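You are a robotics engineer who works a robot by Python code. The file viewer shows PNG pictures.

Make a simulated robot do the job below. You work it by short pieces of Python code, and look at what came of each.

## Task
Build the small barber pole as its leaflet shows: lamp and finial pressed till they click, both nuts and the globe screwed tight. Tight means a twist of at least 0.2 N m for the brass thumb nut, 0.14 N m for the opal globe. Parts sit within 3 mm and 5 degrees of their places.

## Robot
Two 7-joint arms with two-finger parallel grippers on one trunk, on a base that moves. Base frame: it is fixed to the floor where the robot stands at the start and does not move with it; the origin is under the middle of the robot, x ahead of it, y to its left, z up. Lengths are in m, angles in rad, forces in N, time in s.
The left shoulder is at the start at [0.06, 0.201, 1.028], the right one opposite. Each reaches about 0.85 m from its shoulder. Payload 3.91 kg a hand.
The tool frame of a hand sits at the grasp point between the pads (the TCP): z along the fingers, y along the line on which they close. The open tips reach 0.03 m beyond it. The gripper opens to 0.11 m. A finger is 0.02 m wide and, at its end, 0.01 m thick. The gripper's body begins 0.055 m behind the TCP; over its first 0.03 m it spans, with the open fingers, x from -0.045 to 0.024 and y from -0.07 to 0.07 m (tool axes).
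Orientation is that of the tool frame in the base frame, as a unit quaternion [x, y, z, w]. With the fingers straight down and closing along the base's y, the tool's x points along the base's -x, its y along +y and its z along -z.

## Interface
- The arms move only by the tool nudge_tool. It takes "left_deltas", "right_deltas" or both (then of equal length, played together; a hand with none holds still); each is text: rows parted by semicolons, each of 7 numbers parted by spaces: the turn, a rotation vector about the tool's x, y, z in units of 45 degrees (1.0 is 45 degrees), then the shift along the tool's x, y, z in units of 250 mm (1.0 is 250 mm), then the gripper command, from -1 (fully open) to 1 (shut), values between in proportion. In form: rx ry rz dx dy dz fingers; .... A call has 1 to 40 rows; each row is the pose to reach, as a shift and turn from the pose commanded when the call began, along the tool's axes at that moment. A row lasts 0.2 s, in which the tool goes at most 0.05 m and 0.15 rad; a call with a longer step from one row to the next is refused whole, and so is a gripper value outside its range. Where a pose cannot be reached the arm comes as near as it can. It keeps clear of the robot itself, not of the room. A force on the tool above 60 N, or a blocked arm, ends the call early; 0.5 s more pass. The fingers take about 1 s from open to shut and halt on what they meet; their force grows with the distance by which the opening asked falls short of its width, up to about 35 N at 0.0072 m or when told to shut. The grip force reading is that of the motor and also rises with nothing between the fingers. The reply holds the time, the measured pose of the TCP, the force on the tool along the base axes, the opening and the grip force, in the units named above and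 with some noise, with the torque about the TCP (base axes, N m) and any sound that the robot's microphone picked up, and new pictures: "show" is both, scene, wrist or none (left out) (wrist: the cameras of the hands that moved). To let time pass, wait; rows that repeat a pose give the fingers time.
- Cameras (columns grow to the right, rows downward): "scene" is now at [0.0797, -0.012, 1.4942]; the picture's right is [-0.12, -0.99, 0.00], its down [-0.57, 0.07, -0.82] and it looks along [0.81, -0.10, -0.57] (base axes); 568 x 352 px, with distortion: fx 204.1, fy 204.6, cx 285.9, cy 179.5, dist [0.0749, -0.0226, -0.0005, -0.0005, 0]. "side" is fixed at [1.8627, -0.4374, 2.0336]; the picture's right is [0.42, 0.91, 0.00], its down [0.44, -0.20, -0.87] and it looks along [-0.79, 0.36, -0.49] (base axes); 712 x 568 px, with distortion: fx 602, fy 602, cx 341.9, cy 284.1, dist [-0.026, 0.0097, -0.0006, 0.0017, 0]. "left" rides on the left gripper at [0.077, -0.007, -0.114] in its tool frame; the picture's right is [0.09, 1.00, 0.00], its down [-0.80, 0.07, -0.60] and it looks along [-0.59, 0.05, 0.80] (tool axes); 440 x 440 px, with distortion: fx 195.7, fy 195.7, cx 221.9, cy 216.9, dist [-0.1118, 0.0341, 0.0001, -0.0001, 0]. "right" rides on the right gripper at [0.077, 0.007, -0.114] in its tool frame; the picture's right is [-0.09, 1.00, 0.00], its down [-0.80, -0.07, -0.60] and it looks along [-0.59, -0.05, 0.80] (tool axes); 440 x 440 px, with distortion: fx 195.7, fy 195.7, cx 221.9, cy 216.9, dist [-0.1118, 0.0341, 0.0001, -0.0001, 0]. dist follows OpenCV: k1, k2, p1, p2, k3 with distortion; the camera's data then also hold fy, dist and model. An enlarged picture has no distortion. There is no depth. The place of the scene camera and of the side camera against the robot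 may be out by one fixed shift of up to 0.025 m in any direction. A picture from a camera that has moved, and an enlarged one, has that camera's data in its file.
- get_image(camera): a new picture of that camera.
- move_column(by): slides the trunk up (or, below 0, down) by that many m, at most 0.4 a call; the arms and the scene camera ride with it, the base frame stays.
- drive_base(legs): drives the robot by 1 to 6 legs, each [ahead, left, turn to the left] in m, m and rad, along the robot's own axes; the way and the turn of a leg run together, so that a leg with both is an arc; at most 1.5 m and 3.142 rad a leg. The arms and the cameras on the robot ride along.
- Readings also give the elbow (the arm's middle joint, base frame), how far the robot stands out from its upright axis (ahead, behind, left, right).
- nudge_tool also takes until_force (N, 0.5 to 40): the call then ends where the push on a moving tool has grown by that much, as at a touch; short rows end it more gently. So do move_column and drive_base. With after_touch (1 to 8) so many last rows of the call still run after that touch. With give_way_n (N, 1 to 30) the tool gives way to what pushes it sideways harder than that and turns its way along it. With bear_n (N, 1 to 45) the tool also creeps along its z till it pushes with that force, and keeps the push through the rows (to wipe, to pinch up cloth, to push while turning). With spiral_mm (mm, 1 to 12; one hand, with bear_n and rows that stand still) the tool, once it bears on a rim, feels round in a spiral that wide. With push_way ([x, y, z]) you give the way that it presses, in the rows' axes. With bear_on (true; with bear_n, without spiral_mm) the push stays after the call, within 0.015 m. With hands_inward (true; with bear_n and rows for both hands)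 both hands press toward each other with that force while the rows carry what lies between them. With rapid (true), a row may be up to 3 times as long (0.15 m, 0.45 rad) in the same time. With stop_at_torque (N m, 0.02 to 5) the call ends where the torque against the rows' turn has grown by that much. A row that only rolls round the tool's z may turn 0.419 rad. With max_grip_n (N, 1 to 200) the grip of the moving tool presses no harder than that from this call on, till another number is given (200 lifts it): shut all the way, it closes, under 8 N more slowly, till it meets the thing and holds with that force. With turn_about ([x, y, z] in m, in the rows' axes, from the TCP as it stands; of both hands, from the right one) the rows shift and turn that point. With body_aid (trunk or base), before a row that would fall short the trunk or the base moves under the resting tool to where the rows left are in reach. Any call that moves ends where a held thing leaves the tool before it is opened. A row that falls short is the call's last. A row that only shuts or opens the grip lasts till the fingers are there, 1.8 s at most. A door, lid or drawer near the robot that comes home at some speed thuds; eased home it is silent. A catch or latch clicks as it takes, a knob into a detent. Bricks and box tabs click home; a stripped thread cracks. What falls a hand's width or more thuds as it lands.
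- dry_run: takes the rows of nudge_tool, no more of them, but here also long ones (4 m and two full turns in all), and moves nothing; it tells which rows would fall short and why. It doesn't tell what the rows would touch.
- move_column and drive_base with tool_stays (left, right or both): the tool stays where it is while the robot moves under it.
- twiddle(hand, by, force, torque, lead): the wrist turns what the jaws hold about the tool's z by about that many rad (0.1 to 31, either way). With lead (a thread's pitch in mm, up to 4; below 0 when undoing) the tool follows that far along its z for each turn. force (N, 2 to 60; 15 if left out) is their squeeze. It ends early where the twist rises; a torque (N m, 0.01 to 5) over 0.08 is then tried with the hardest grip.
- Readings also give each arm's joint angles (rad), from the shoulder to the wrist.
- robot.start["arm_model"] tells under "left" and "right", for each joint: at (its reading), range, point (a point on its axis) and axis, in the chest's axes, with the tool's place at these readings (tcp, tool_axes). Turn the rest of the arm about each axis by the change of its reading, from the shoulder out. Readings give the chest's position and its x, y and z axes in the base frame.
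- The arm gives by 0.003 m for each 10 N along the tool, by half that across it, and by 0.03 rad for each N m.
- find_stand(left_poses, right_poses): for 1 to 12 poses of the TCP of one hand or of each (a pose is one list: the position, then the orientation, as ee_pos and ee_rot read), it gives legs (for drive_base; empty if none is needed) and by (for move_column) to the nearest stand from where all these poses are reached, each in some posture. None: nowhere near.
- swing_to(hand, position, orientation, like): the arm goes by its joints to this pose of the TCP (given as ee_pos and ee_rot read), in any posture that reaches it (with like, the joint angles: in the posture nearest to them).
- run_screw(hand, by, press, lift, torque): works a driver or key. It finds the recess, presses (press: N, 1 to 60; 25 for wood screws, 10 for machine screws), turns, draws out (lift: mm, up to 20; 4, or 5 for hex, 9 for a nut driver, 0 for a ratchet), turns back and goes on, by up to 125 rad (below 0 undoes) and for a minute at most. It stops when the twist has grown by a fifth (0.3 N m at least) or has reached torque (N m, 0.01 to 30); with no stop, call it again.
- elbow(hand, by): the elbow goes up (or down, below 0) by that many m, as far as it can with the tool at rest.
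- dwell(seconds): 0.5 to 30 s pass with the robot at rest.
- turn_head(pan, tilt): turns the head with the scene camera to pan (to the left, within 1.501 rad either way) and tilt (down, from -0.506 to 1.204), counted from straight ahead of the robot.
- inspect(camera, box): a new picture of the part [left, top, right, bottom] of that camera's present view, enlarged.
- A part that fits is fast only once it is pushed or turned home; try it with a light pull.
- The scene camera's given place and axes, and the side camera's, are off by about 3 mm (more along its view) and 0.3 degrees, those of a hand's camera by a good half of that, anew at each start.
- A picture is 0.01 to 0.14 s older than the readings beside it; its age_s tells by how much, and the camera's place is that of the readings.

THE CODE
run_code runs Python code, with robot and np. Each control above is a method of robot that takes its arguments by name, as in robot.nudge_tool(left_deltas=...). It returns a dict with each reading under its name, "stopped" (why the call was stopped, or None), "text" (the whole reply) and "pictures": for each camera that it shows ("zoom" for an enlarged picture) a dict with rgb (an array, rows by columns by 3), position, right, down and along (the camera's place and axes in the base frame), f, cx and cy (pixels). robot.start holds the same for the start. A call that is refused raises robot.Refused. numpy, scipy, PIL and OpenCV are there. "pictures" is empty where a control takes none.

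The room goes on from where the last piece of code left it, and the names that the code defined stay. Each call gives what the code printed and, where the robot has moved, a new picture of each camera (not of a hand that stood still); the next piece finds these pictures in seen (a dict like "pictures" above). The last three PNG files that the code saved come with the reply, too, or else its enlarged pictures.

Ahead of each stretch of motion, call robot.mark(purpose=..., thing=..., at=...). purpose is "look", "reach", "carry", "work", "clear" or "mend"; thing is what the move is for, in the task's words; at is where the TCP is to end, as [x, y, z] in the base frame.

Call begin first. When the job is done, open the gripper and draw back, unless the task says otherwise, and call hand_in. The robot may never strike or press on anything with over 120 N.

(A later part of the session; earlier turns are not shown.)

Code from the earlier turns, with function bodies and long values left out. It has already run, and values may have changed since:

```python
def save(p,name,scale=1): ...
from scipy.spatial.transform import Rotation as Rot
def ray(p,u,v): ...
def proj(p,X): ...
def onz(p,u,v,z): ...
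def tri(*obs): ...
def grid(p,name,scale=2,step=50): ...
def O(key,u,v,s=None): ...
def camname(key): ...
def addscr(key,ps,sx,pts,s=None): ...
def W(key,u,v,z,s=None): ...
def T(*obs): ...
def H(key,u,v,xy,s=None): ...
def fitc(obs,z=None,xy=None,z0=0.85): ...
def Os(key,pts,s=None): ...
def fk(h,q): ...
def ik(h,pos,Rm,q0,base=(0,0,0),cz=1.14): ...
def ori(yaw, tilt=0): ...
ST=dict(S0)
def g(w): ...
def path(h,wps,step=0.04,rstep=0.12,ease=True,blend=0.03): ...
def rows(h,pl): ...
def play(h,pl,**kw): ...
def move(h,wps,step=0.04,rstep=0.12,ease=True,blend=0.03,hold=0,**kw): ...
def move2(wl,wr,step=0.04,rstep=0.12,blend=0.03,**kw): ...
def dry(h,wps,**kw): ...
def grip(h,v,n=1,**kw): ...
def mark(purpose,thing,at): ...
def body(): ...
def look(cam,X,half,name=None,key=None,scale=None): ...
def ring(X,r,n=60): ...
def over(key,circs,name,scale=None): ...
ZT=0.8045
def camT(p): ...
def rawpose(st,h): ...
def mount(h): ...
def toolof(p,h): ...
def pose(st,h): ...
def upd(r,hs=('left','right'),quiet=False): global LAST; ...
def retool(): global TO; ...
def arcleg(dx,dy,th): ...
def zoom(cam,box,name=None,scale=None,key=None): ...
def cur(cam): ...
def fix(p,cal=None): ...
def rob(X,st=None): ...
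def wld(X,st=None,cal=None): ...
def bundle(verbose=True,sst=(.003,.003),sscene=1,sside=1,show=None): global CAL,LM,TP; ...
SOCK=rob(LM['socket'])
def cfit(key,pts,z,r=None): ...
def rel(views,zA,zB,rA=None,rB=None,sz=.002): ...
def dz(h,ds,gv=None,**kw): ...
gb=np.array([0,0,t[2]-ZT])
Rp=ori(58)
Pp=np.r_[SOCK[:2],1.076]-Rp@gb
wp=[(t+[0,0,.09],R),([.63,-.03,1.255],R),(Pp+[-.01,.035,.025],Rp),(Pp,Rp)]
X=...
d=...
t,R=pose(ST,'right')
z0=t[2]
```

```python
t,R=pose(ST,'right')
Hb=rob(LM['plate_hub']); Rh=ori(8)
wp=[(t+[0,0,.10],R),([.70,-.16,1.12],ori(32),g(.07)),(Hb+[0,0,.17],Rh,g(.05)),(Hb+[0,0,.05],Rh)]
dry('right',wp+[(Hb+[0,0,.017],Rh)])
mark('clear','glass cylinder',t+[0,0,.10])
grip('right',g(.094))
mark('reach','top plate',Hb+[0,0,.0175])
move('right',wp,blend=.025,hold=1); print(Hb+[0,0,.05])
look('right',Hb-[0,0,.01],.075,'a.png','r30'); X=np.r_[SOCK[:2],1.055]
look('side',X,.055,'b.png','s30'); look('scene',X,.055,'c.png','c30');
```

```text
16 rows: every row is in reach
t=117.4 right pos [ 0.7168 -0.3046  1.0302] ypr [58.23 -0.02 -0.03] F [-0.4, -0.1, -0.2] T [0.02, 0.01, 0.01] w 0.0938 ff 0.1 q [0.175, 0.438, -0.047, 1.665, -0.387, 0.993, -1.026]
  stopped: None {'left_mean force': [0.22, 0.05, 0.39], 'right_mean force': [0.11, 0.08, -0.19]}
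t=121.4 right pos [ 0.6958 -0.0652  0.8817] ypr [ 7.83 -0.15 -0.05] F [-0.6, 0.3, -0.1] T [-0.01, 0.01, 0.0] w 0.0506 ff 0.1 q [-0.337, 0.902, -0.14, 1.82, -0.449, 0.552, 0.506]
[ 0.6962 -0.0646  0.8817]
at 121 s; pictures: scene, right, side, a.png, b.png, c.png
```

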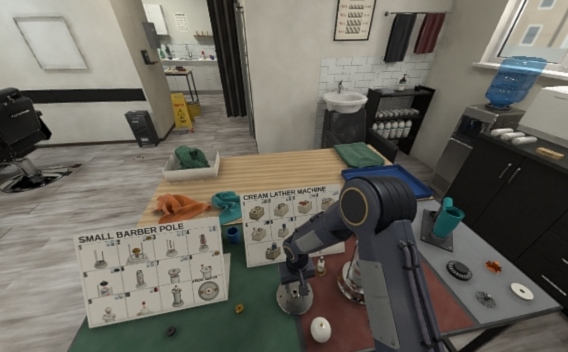

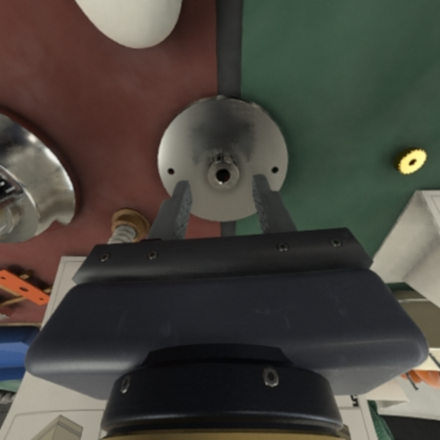

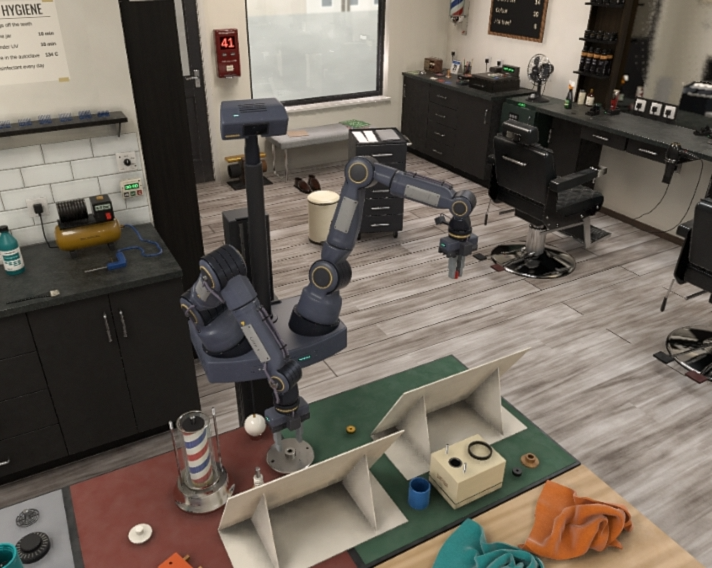

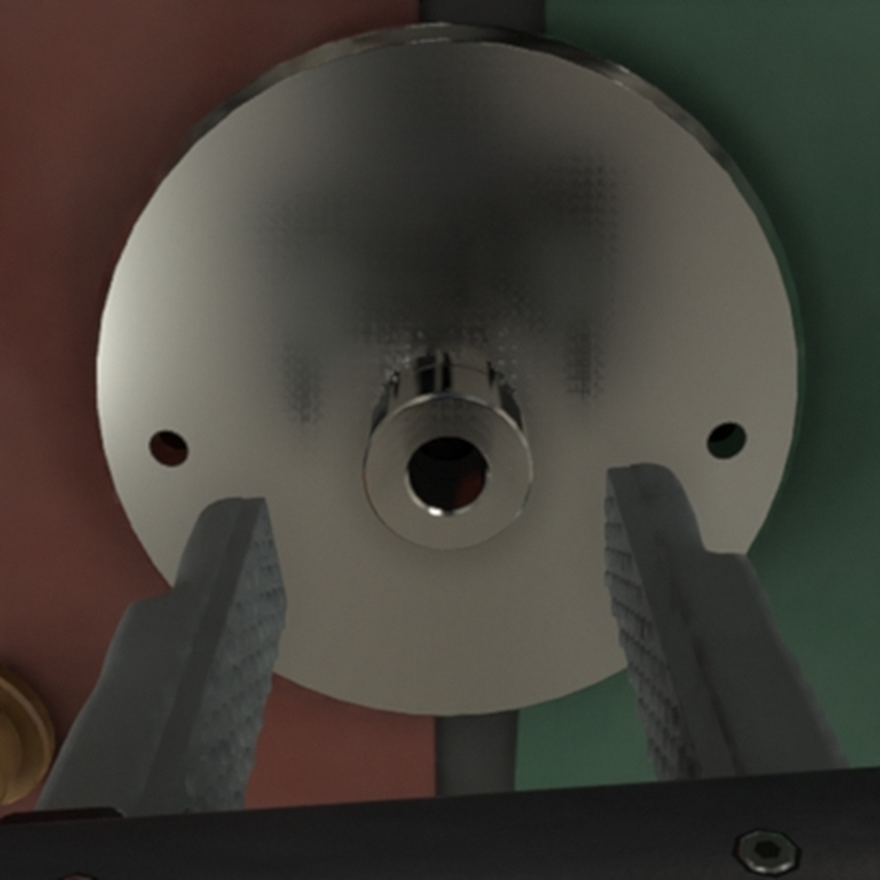

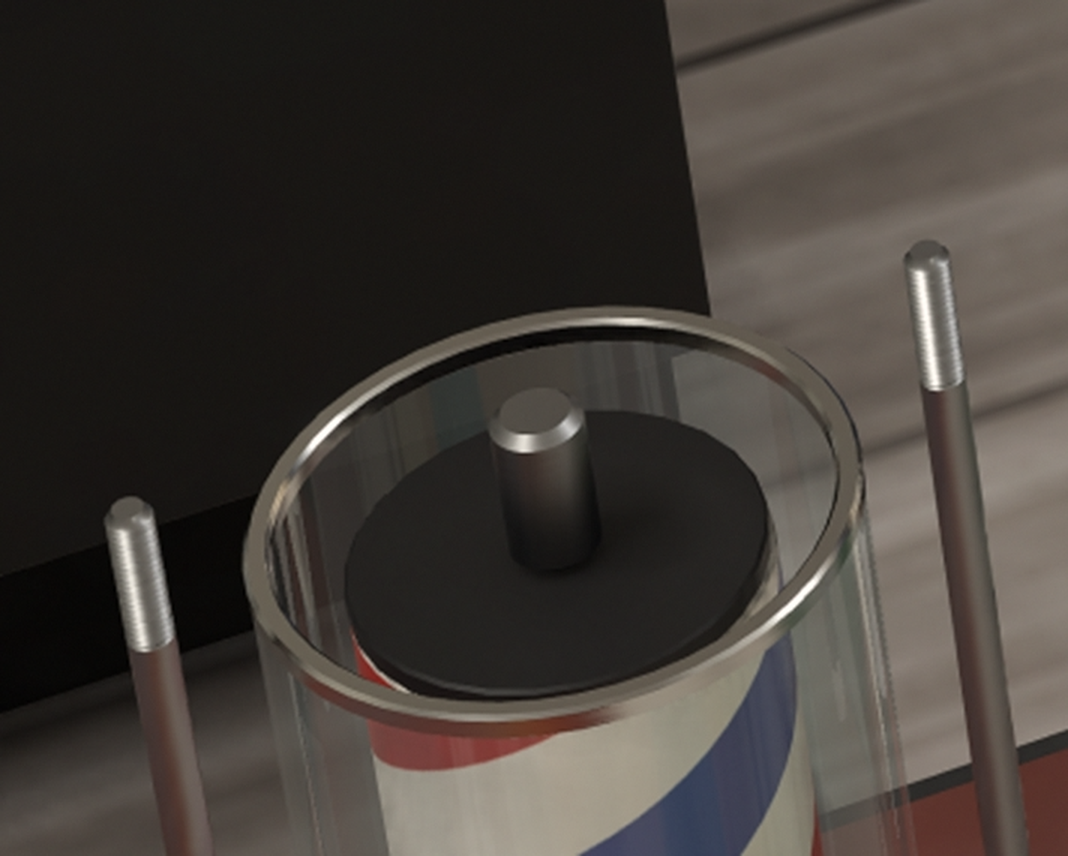

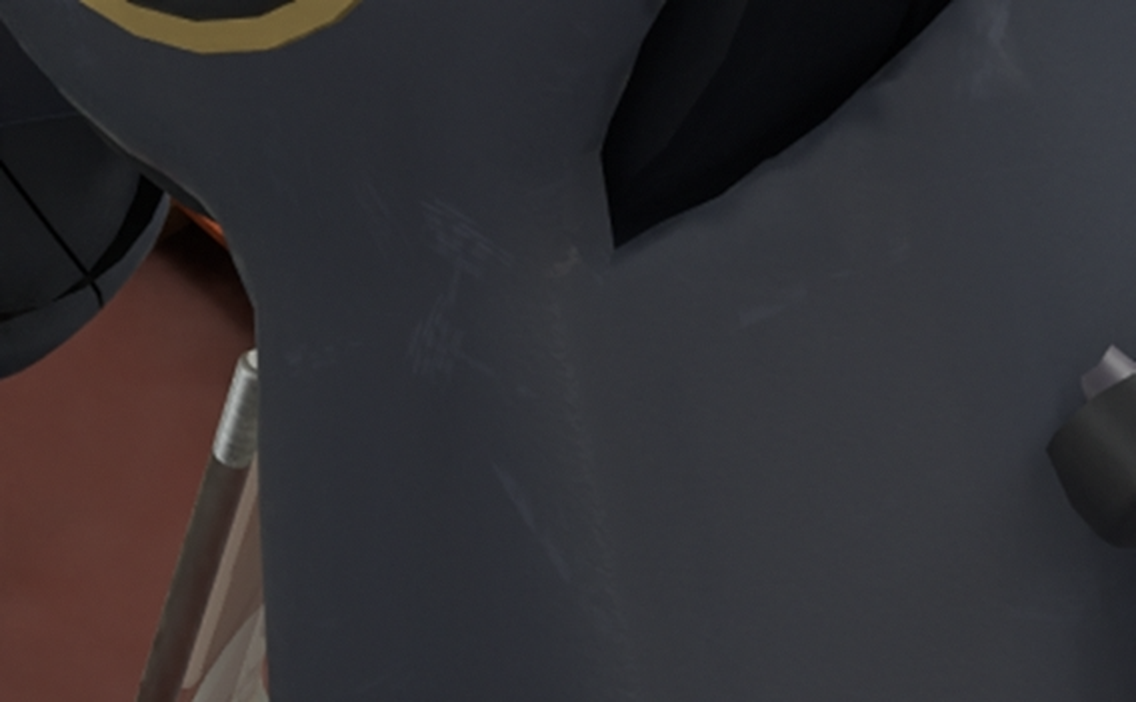

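```python
hR,hL=W('r30',169,448,.8177),W('r30',727,440.5,.8177); hb=W('r30',447.5,477,.8315); print(hR,hL,(hR+hL)/2,hb,np.linalg.norm(hL-hR))
print('hole r',fitc(Os('r30',[(149,446),(167,430),(189,450),(171,467)]),z=.8177),'hub',fitc(Os('r30',[(363,475),(445,396),(533,470),(450,549)]),z=.8315),fitc(Os('r30',[(406,477),(447,436),(489,475),(448,516)]),z=.8315))
print('glass top',cfit('s30',[(243,570),(300,430),(440,337),(620,305),(790,350),(863,470),(810,600),(660,690),(480,722),(310,680)],1.0405),'pin',W('s30',536,411,1.0587))
Hb=rob((hR+hL)/2)
mark('reach','top plate',np.r_[Hb[:2],.8495])
move('right',[(np.r_[Hb[:2],.872],Rh),(np.r_[Hb[:2],.8497],Rh,g(.044))],step=.014,blend=.003,hold=1)
t,R=pose(ST,'right'); e=R.T@(Hb-t); print('plate top in tool',e)
if abs(e[0])<.003 and abs(e[1])<.002:
    grip('right',1,max_grip_n=200)
    t,R=pose(ST,'right'); print(R.T@(Hb-t))
look('right',Hb,.075,'a.png','r31');
```

```text
[ 0.6985 -0.1145  0.8177] [ 0.6923 -0.0121  0.8177] [ 0.6954 -0.0633  0.8177] [ 0.6955 -0.0634  0.8315] 0.10256449484329164
hole r (array([ 0.6987, -0.1145,  0.8177,  0.0036]), np.float64(0.01)) hub (array([ 0.6953, -0.0633,  0.8315,  0.0145]), np.float64(0.19)) (array([ 0.6955, -0.0634,  0.8315,  0.0073]), np.float64(0.13))
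glass top [ 0.7117 -0.3074  1.0405] pin [ 0.7135 -0.3079  1.0587]
t=122.6 right pos [ 0.6958 -0.0658  0.8517] ypr [ 8.32 -0.08  0.3 ] F [-0.7, -0.2, 0.4] T [0.0, -0.02, 0.0] w 0.0437 ff 0.1 q [-0.319, 0.984, -0.152, 1.805, -0.463, 0.48, 0.506]
plate top in tool [0.0002 0.0018 0.034 ]
t=123.8 right pos [ 0.6955 -0.0655  0.8504] ypr [8.34 0.01 0.26] F [0.5, -0.6, 0.3] T [-0.02, -0.02, 0.01] w 0.0296 ff 34.9 q [-0.321, 0.986, -0.154, 1.805, -0.463, 0.482, 0.506]
  stopped: None {'left_mean force': [-0.26, 0.14, -0.04], 'right_mean force': [-0.12, 0.15, 0.0]}
[-0.0001  0.0016  0.0327]
at 124 s; pictures: scene, right, side, a.png
```

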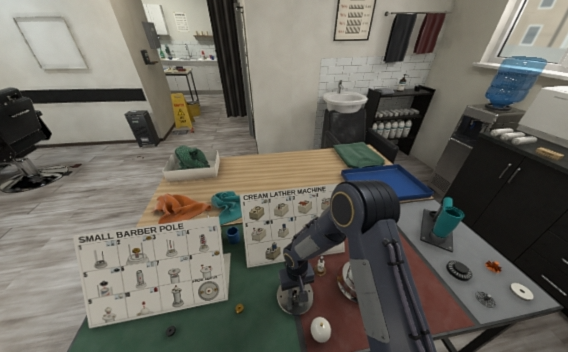

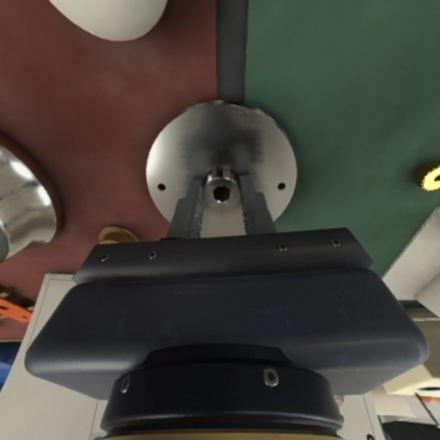

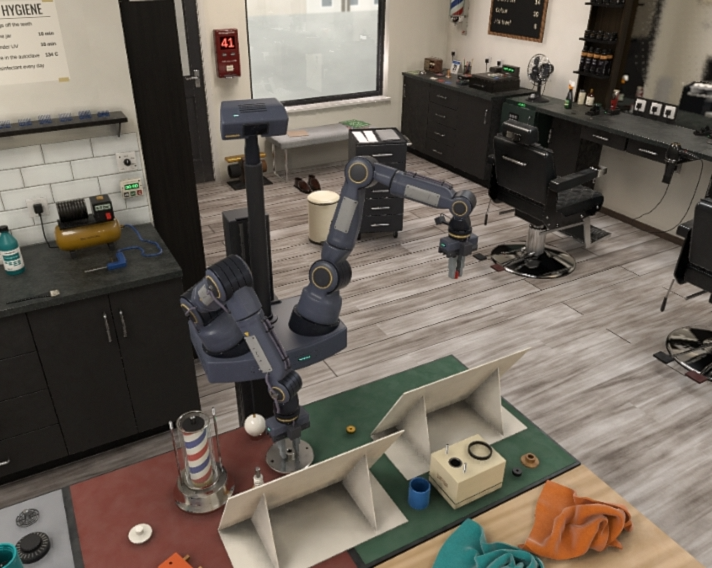

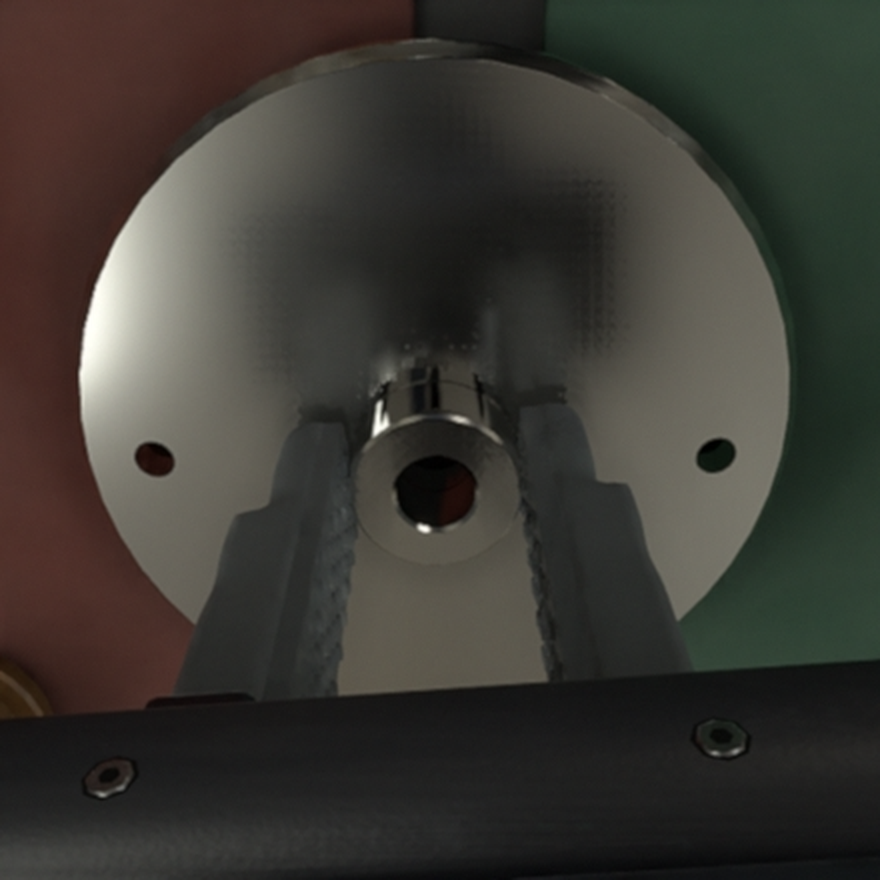

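```python
t,R=pose(ST,'right')
for z in(.8177,.8155):
    hR,hL=rob(W('r31',155,459,z)),rob(W('r31',716,455.5,z)); print(z,np.linalg.norm(hL-hR),R.T@(hR-t),R.T@(hL-t))
ang=lambda a,b:np.degrees(np.arctan2((b-a)[1],(b-a)[0]))-90
RODL,RODR=T(O('c27',288,377),O('s27',926,271))[0],T(O('c27',857,289),O('s27',129,527))[0]
print(ang(hR,hL),ang(RODR,RODL))
pc=R.T@((hR+hL)/2-t)
Rp=Rot.from_euler('z',ang(RODR,RODL)-ang(hR,hL),degrees=True).as_matrix()@R
Pp=np.r_[((RODL+RODR)/2)[:2],1.080]-Rp@pc
wp=[(t+[0,0,.25],R),([.705,-.14,1.145],Rp),(Pp+[0,0,.03],Rp),(Pp,Rp)]
mark('carry','top plate',Pp-[0,0,.033])
move('right',wp,step=.03,blend=.02,hold=2); print(Pp)
X=np.r_[SOCK[:2],1.075]
look('scene',X,.065,'a.png','c32'); look('right',X,.075,'b.png','r32'); look('side',X,.06,'c.png','s32');
```

```text
0.8177 0.10282666582139581 [ 0.0036 -0.0511  0.0325] [-0.0051  0.0514  0.033 ]
0.8155 0.10434791547652668 [ 0.0025 -0.0519  0.0347] [-0.0063  0.052   0.0352]
3.4569006744934967 3.3767056100384565
t=128.3 right pos [ 0.7129 -0.3089  1.1157] ypr [8.38 0.12 0.32] F [-0.4, -0.6, -1.9] T [-0.03, -0.04, 0.01] w 0.0296 ff 35.0 q [-0.003, 0.321, -0.195, 1.553, -0.297, 1.223, -0.232]
  stopped: None {'left_mean force': [0.01, -0.09, -0.39], 'right_mean force': [0.43, -0.21, -2.13]}
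[ 0.7124 -0.3081  1.1149]
at 128 s; pictures: scene, right, side, a.png, b.png, c.png
```

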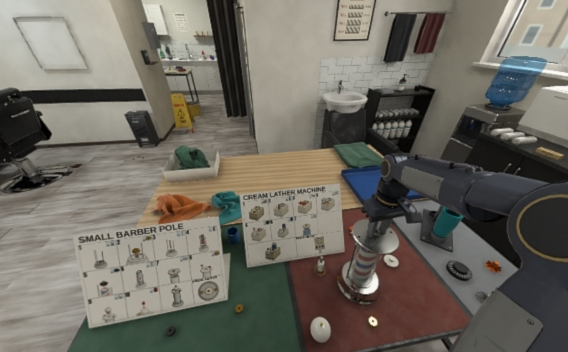

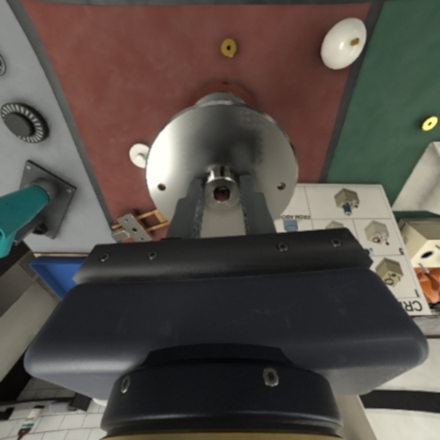

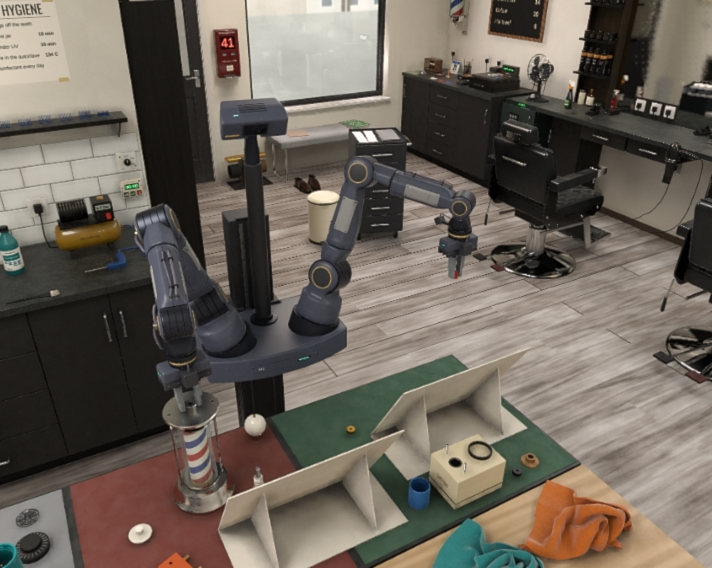

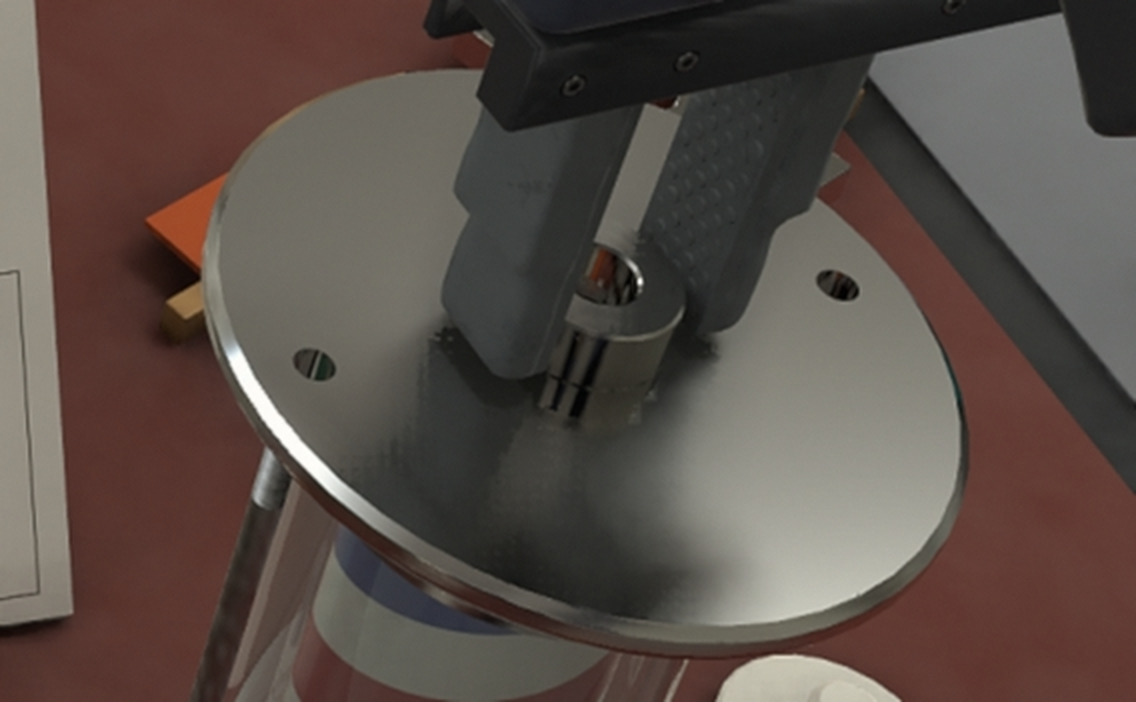

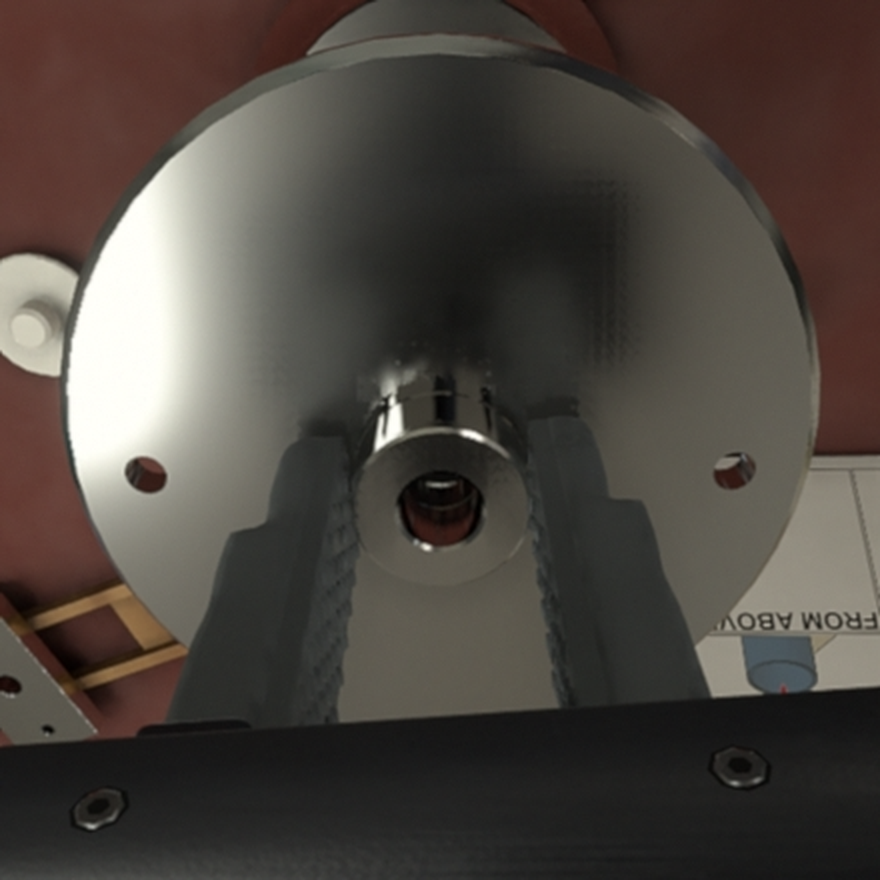

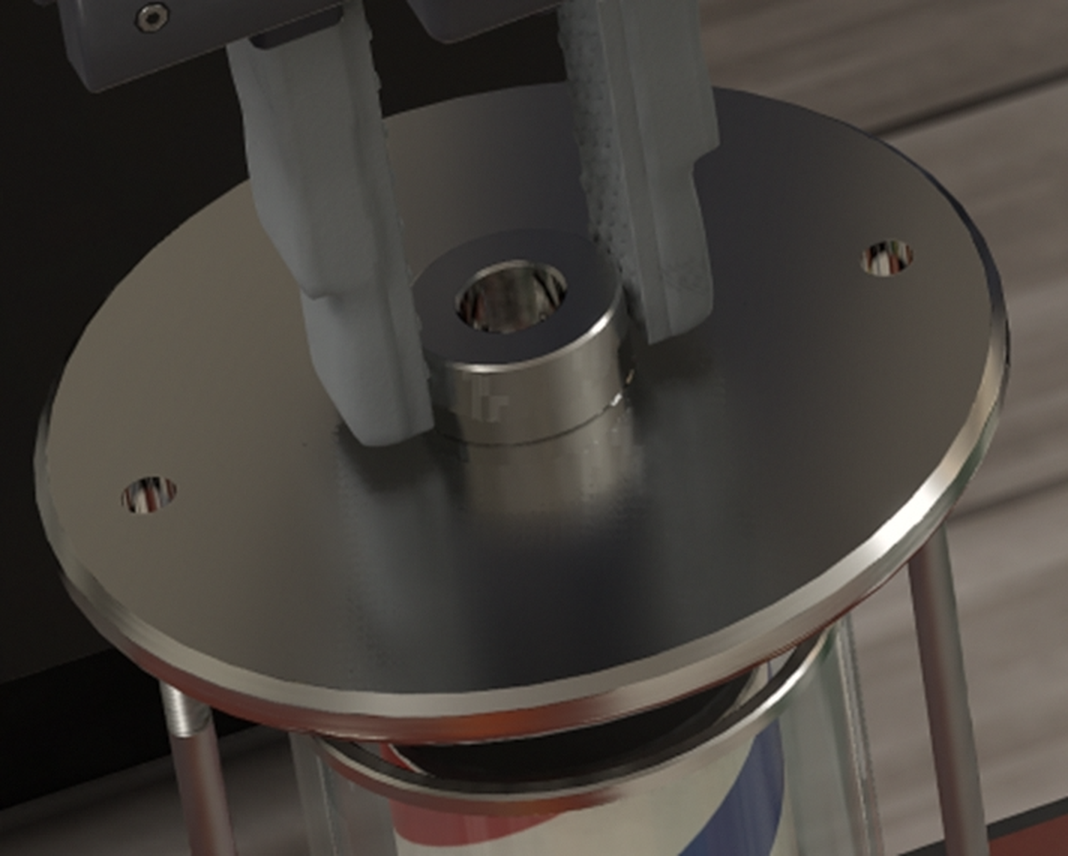

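```python
HL=T(O('c32',314,364.5),O('s32',887,258.5)); HR=T(O('c32',838,285.5),O('s32',149,495))
print(HL,HR); HL=HL[0];HR=HR[0]
print('L',(HL-RODL)*1000,'R',(HR-RODR)*1000,'yaw',ang(HR,HL)-ang(RODR,RODL))
print('rod check',T(O('c27',262,463),O('s27',944,399)),W('c32',266,500,1.0465),W('c27',262,463,1.0465),W('s32',193,729,1.0465),W('s27',153,661,1.0465))
```

```text
(array([ 0.7096, -0.2558,  1.0831]), array([0.0001, 0.0001])) (array([ 0.7158, -0.3596,  1.083 ]), array([0., 0.]))
L [-1.5955  0.0443 18.6284] R [-1.4692 -0.0808 18.2343] yaw 0.06542476405728337
rod check (array([ 0.7108, -0.2556,  1.0424]), array([0.0001, 0.0001])) [ 0.7084 -0.2535  1.0465] [ 0.7079 -0.2535  1.0465] [ 0.7225 -0.3599  1.0465] [ 0.722  -0.3599  1.0465]
at 128 s; pictures: none, as the robot has not moved
```

```python
t,R=pose(ST,'right'); z0=t[2]; d=((HL-RODL)+(HR-RODR))/2; T32=(t.copy(),R.copy(),d.copy())
move('right',[(t+[-d[0],-d[1],-.004],R),(t+[-d[0],-d[1],-.038],R)],step=.003,ease=False,blend=0,until_force=4)
print('down',z0-pose(ST,'right')[0][2],'aim',t[:2]-d[:2])
X=np.r_[SOCK[:2],1.055]
look('scene',X,.065,'a.png','c33'); look('right',X,.075,'b.png','r33'); look('side',X,.06,'c.png','s33');
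```

```text
t=130.9 right pos [ 0.7125 -0.3061  1.0906] ypr [8.29 0.16 0.36] F [0.6, -0.8, -0.9] T [-0.02, -0.01, -0.03] w 0.0296 ff 34.5 q [0.014, 0.354, -0.199, 1.593, -0.295, 1.148, -0.23]
  stopped: stopped in row 11 (right hand): the force on the tool changed by as much as was asked; the commanded pose now lies on the row's line, as far along as the tool got {'stopped in row 11 (right hand)': "the force on the tool changed by as much as was asked; the commanded pose now lies on the row's line, as far along as the tool got"}
down 0.025151026695484635 aim [ 0.7144 -0.3088]
at 131 s; pictures: scene, right, side, a.png, b.png, c.png
```

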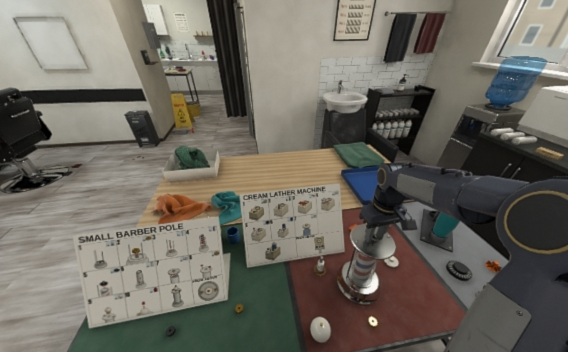

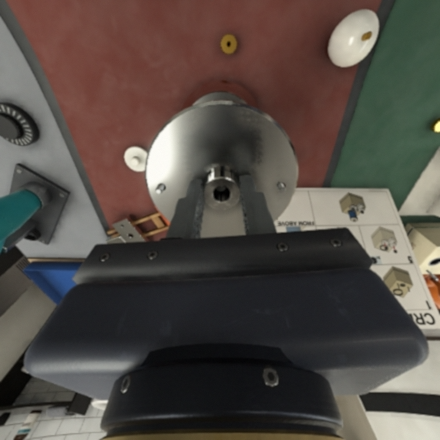

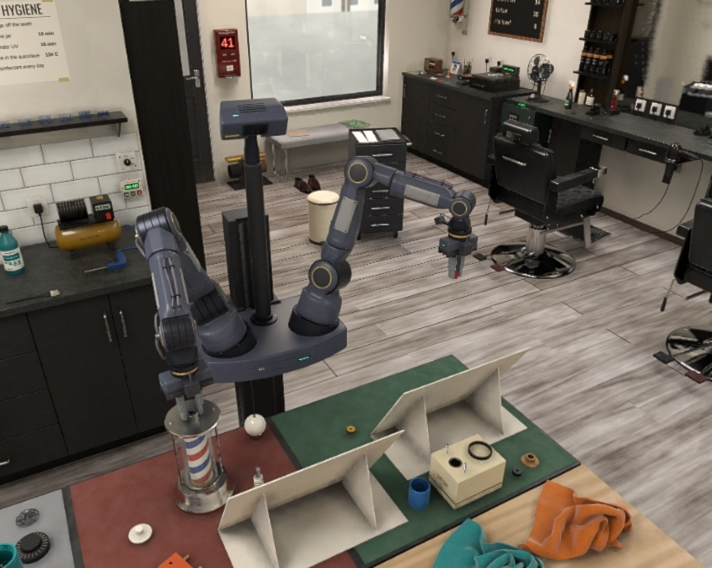

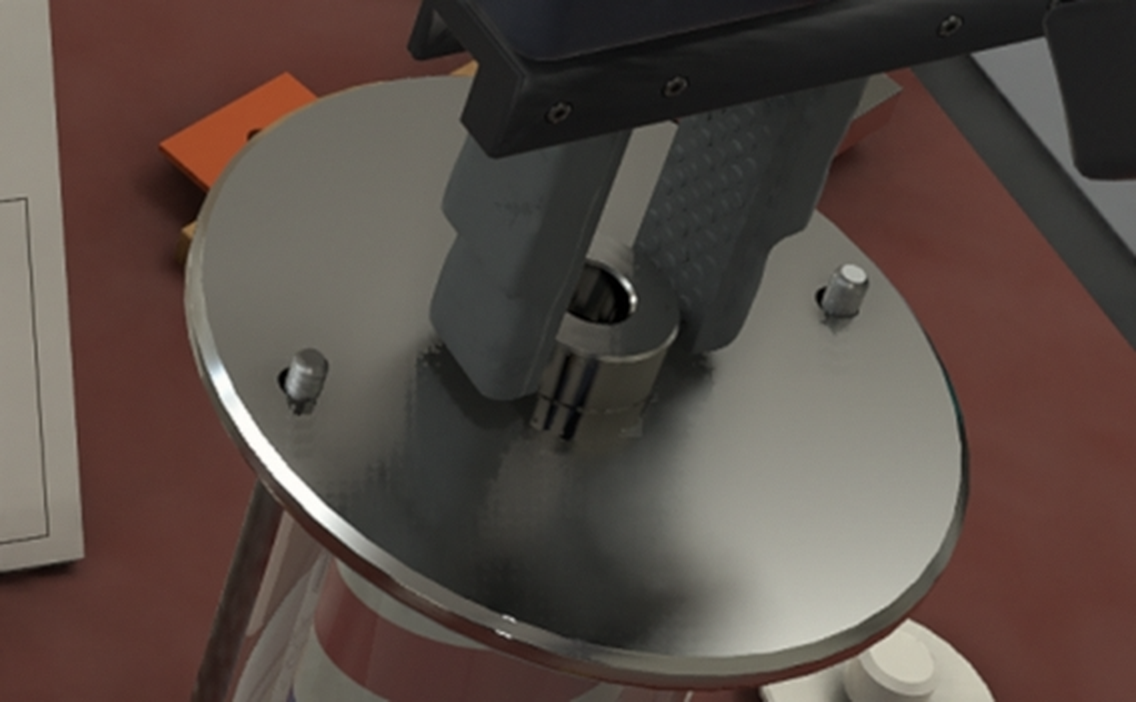

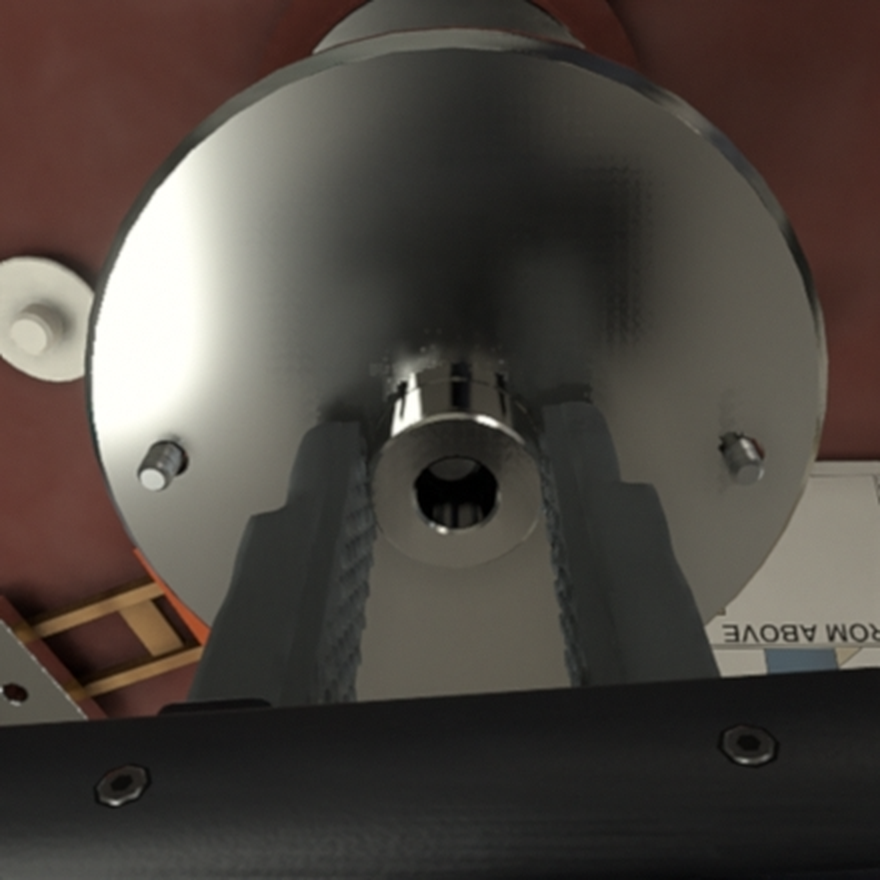

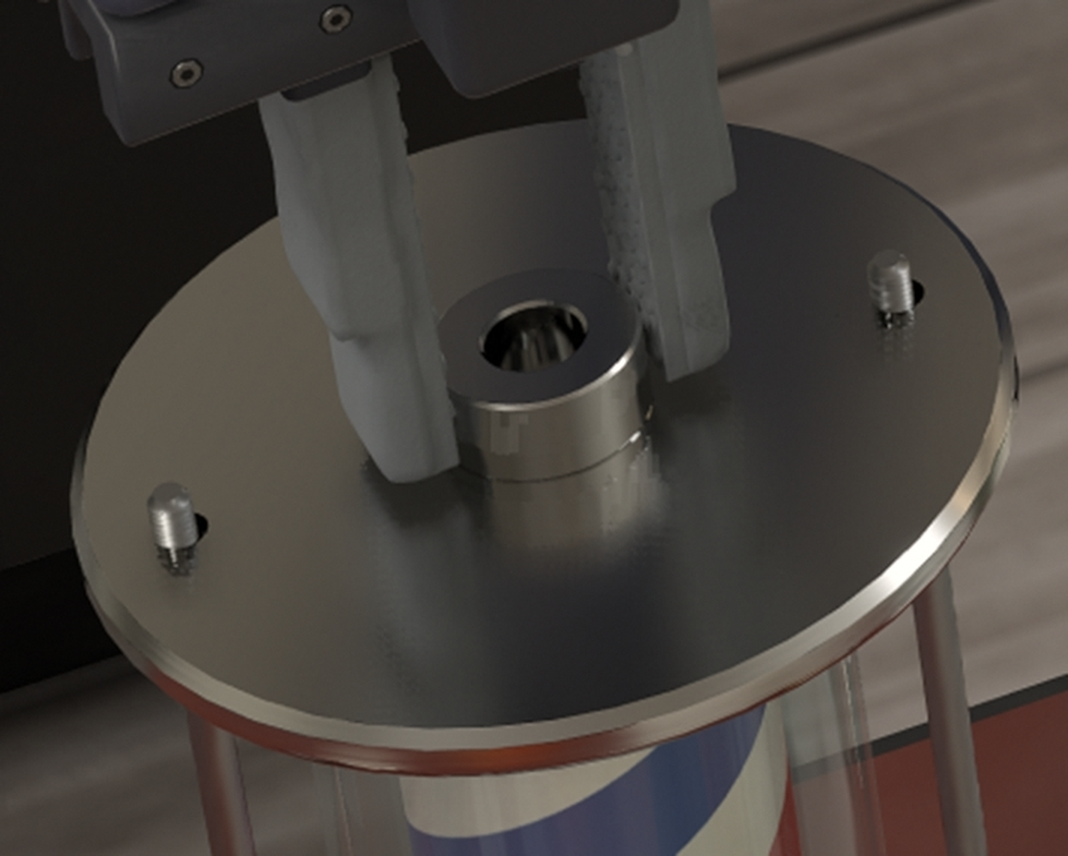

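```python
hub=T(O('s33',533,337),O('c33',597,290)); print('hub',hub)
print('hub32',T(O('s32',511,297),O('c32',603,274)))
rl=T(O('c33',310.5,359),O('s33',889,260)); rr=T(O('c33',853,274),O('s33',170,492)); print(rl,rr,RODL,RODR)
p32=Os('s32',[(48,470),(110,600),(250,674),(420,693),(600,668),(780,595),(920,485),(990,360),(960,215),(870,132),(730,88),(450,100),(200,205),(90,320)])+Os('c32',[(218,260),(260,395),(370,512),(520,592),(700,625),(850,595),(940,515),(958,420),(900,280),(250,150),(350,85)])
p33=Os('s33',[(83,510),(140,630),(280,706),(440,727),(620,703),(800,628),(935,520),(1003,390),(970,250),(880,168),(750,127),(480,132),(230,243),(125,360)])+Os('c33',[(200,280),(245,420),(360,540),(520,625),(700,658),(850,625),(940,545),(960,440),(900,295),(240,155),(340,90)])
a,e=fitc(p32,z0=1.08); b,e2=fitc(p33,z0=1.06); print(a,e,b,e2,'axis',(RODL+RODR)/2)
print('glass',fitc(Os('s30',[(243,570),(300,430),(440,337),(620,305),(790,350),(863,470),(810,600),(660,690),(480,722),(310,680)]),xy=[.7141,-.3076],z0=1.04))
print('hand',W('r33',151.5,479.5,1.0646),W('r33',750,471.5,1.0646),W('r33',456,495,1.072))
zoom('scene',[170,255,230,300],'a.png');
look('side',[.714,-.308,1.03],.045,'b.png');
```

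```text
hub (array([ 0.7142, -0.3075,  1.0717]), array([0.0005, 0.0005]))
hub32 (array([ 0.7125, -0.308 ,  1.097 ]), array([0.0003, 0.0003]))
(array([ 0.711 , -0.2556,  1.0645]), array([0.0001, 0.0001])) (array([ 0.7174, -0.3595,  1.0649]), array([0.0002, 0.0002])) [ 0.7112 -0.2558  1.0645] [ 0.7173 -0.3595  1.0648]
[ 0.7125 -0.3074  1.0832  0.0641] 0.57 [ 0.7141 -0.3066  1.0579  0.0642] 0.4 axis [ 0.7142 -0.3076  1.0646]
glass (array([ 0.7141, -0.3076,  1.0425,  0.0394]), np.float64(0.31))
hand [ 0.7166 -0.3579  1.0646] [ 0.7097 -0.2546  1.0646] [ 0.7128 -0.3054  1.072 ]
at 131 s; pictures: a.png, b.png
```

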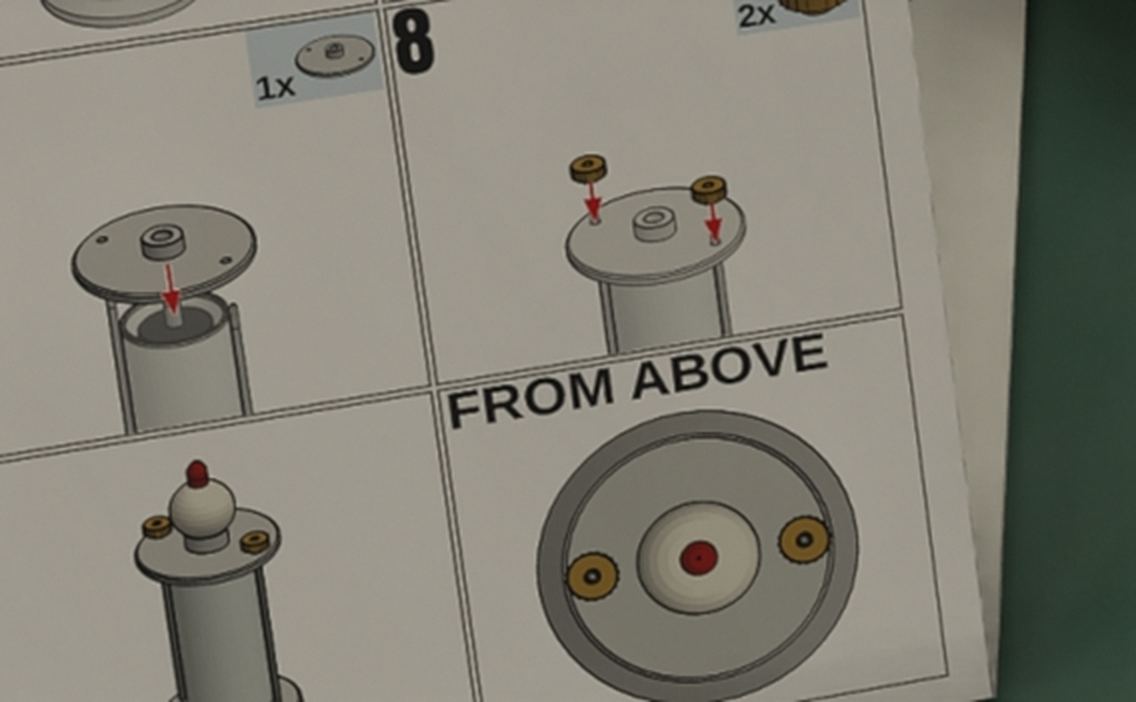

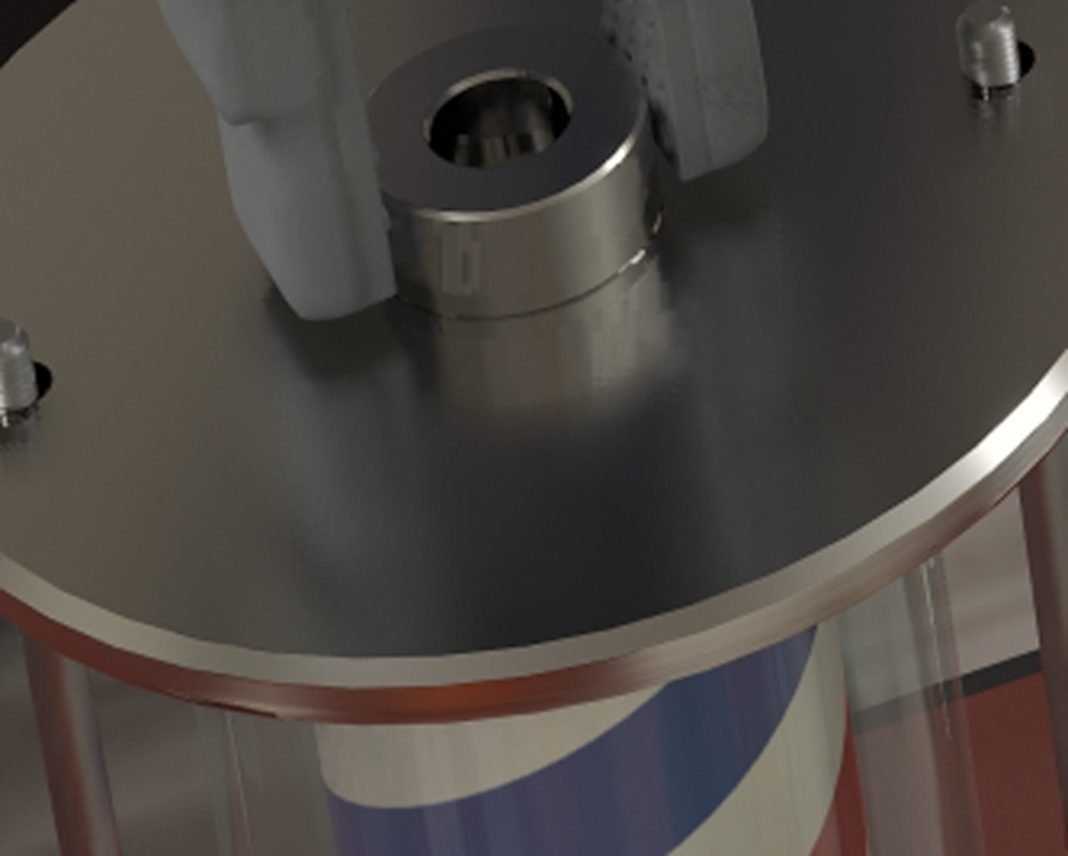

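```python
zoom('scene',[196,260,214,276],'a.png');
zoom('scene',[124,294,146,314],'b.png');
zoom('left',[60,160,220,240],'c.png');
```

```text
at 131 s; pictures: a.png, b.png, c.png
```

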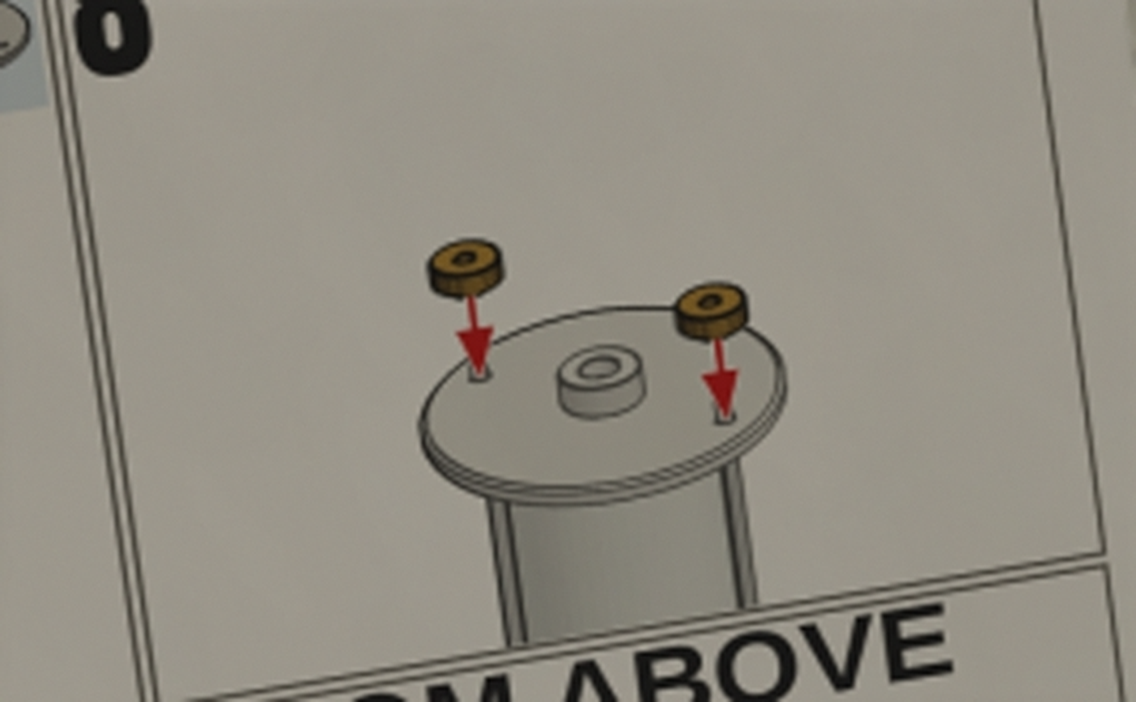

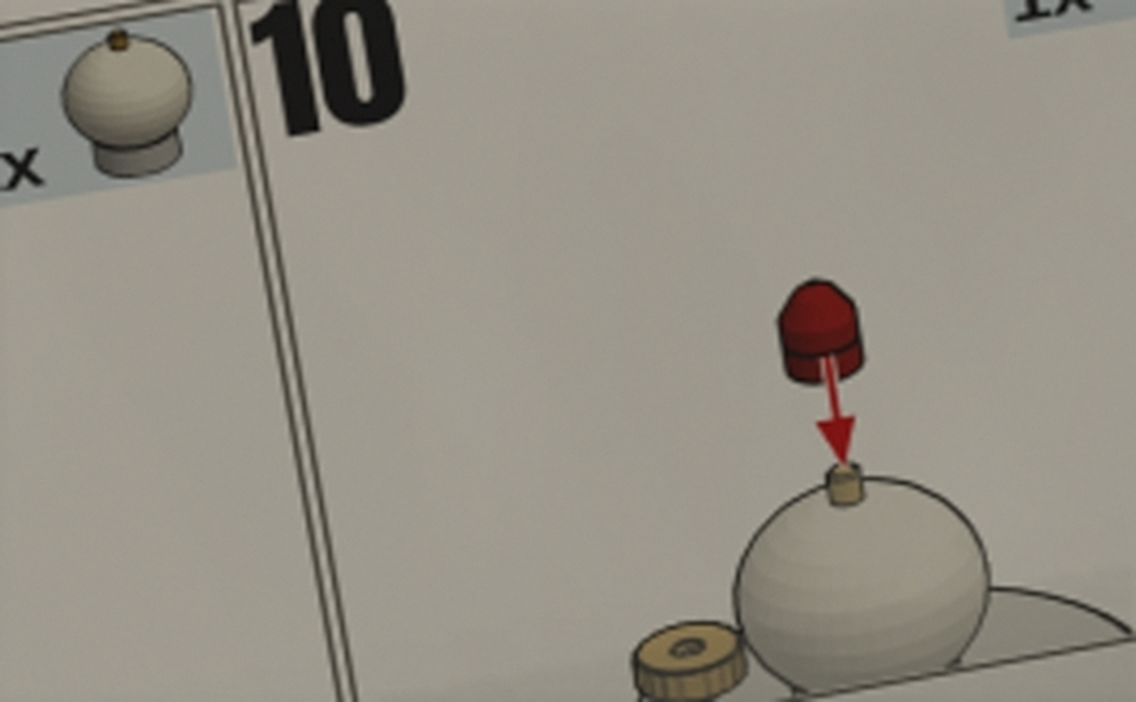

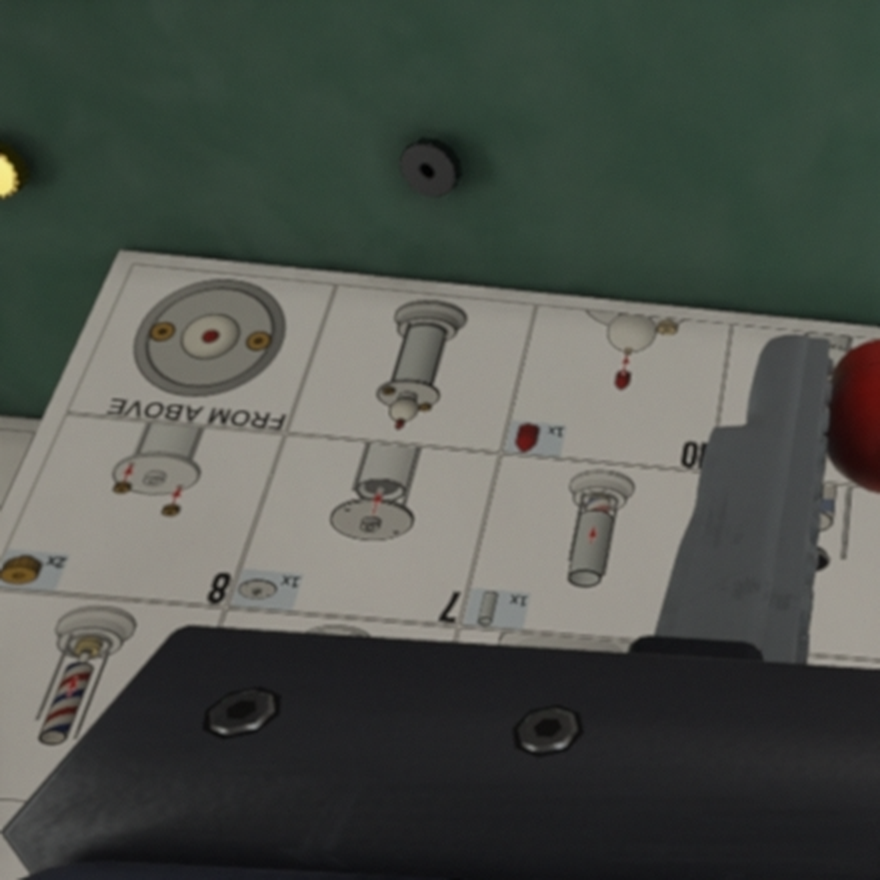

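```python
t,R=pose(ST,'right'); z1=t[2]
mark('carry','top plate',t+[0,-.001,-.007])
move('right',[(t+[0,-.001,0],R),(t+[0,-.001,-.009],R)],step=.0012,ease=False,blend=0,until_force=6)
print('down',z1-pose(ST,'right')[0][2])
X=np.r_[SOCK[:2],1.055]
look('scene',X,.065,'a.png','c34'); look('right',X,.075,'b.png','r34'); look('side',X,.06,'c.png','s34');
```

```text
t=133.5 right pos [ 0.7143 -0.3099  1.0841] ypr [ 8.3  -0.01  0.23] F [0.1, 0.8, -1.2] T [0.0, -0.03, -0.02] w 0.0296 ff 34.7 q [0.021, 0.36, -0.201, 1.6, -0.295, 1.131, -0.236]
  stopped: stopped in row 9 (right hand): the force on the tool changed by as much as was asked; the commanded pose now lies on the row's line, as far along as the tool got {'stopped in row 9 (right hand)': "the force on the tool changed by as much as was asked; the commanded pose now lies on the row's line, as far along as the tool got"}
down 0.006436889380732946
at 134 s; pictures: scene, right, side, a.png, b.png, c.png
```

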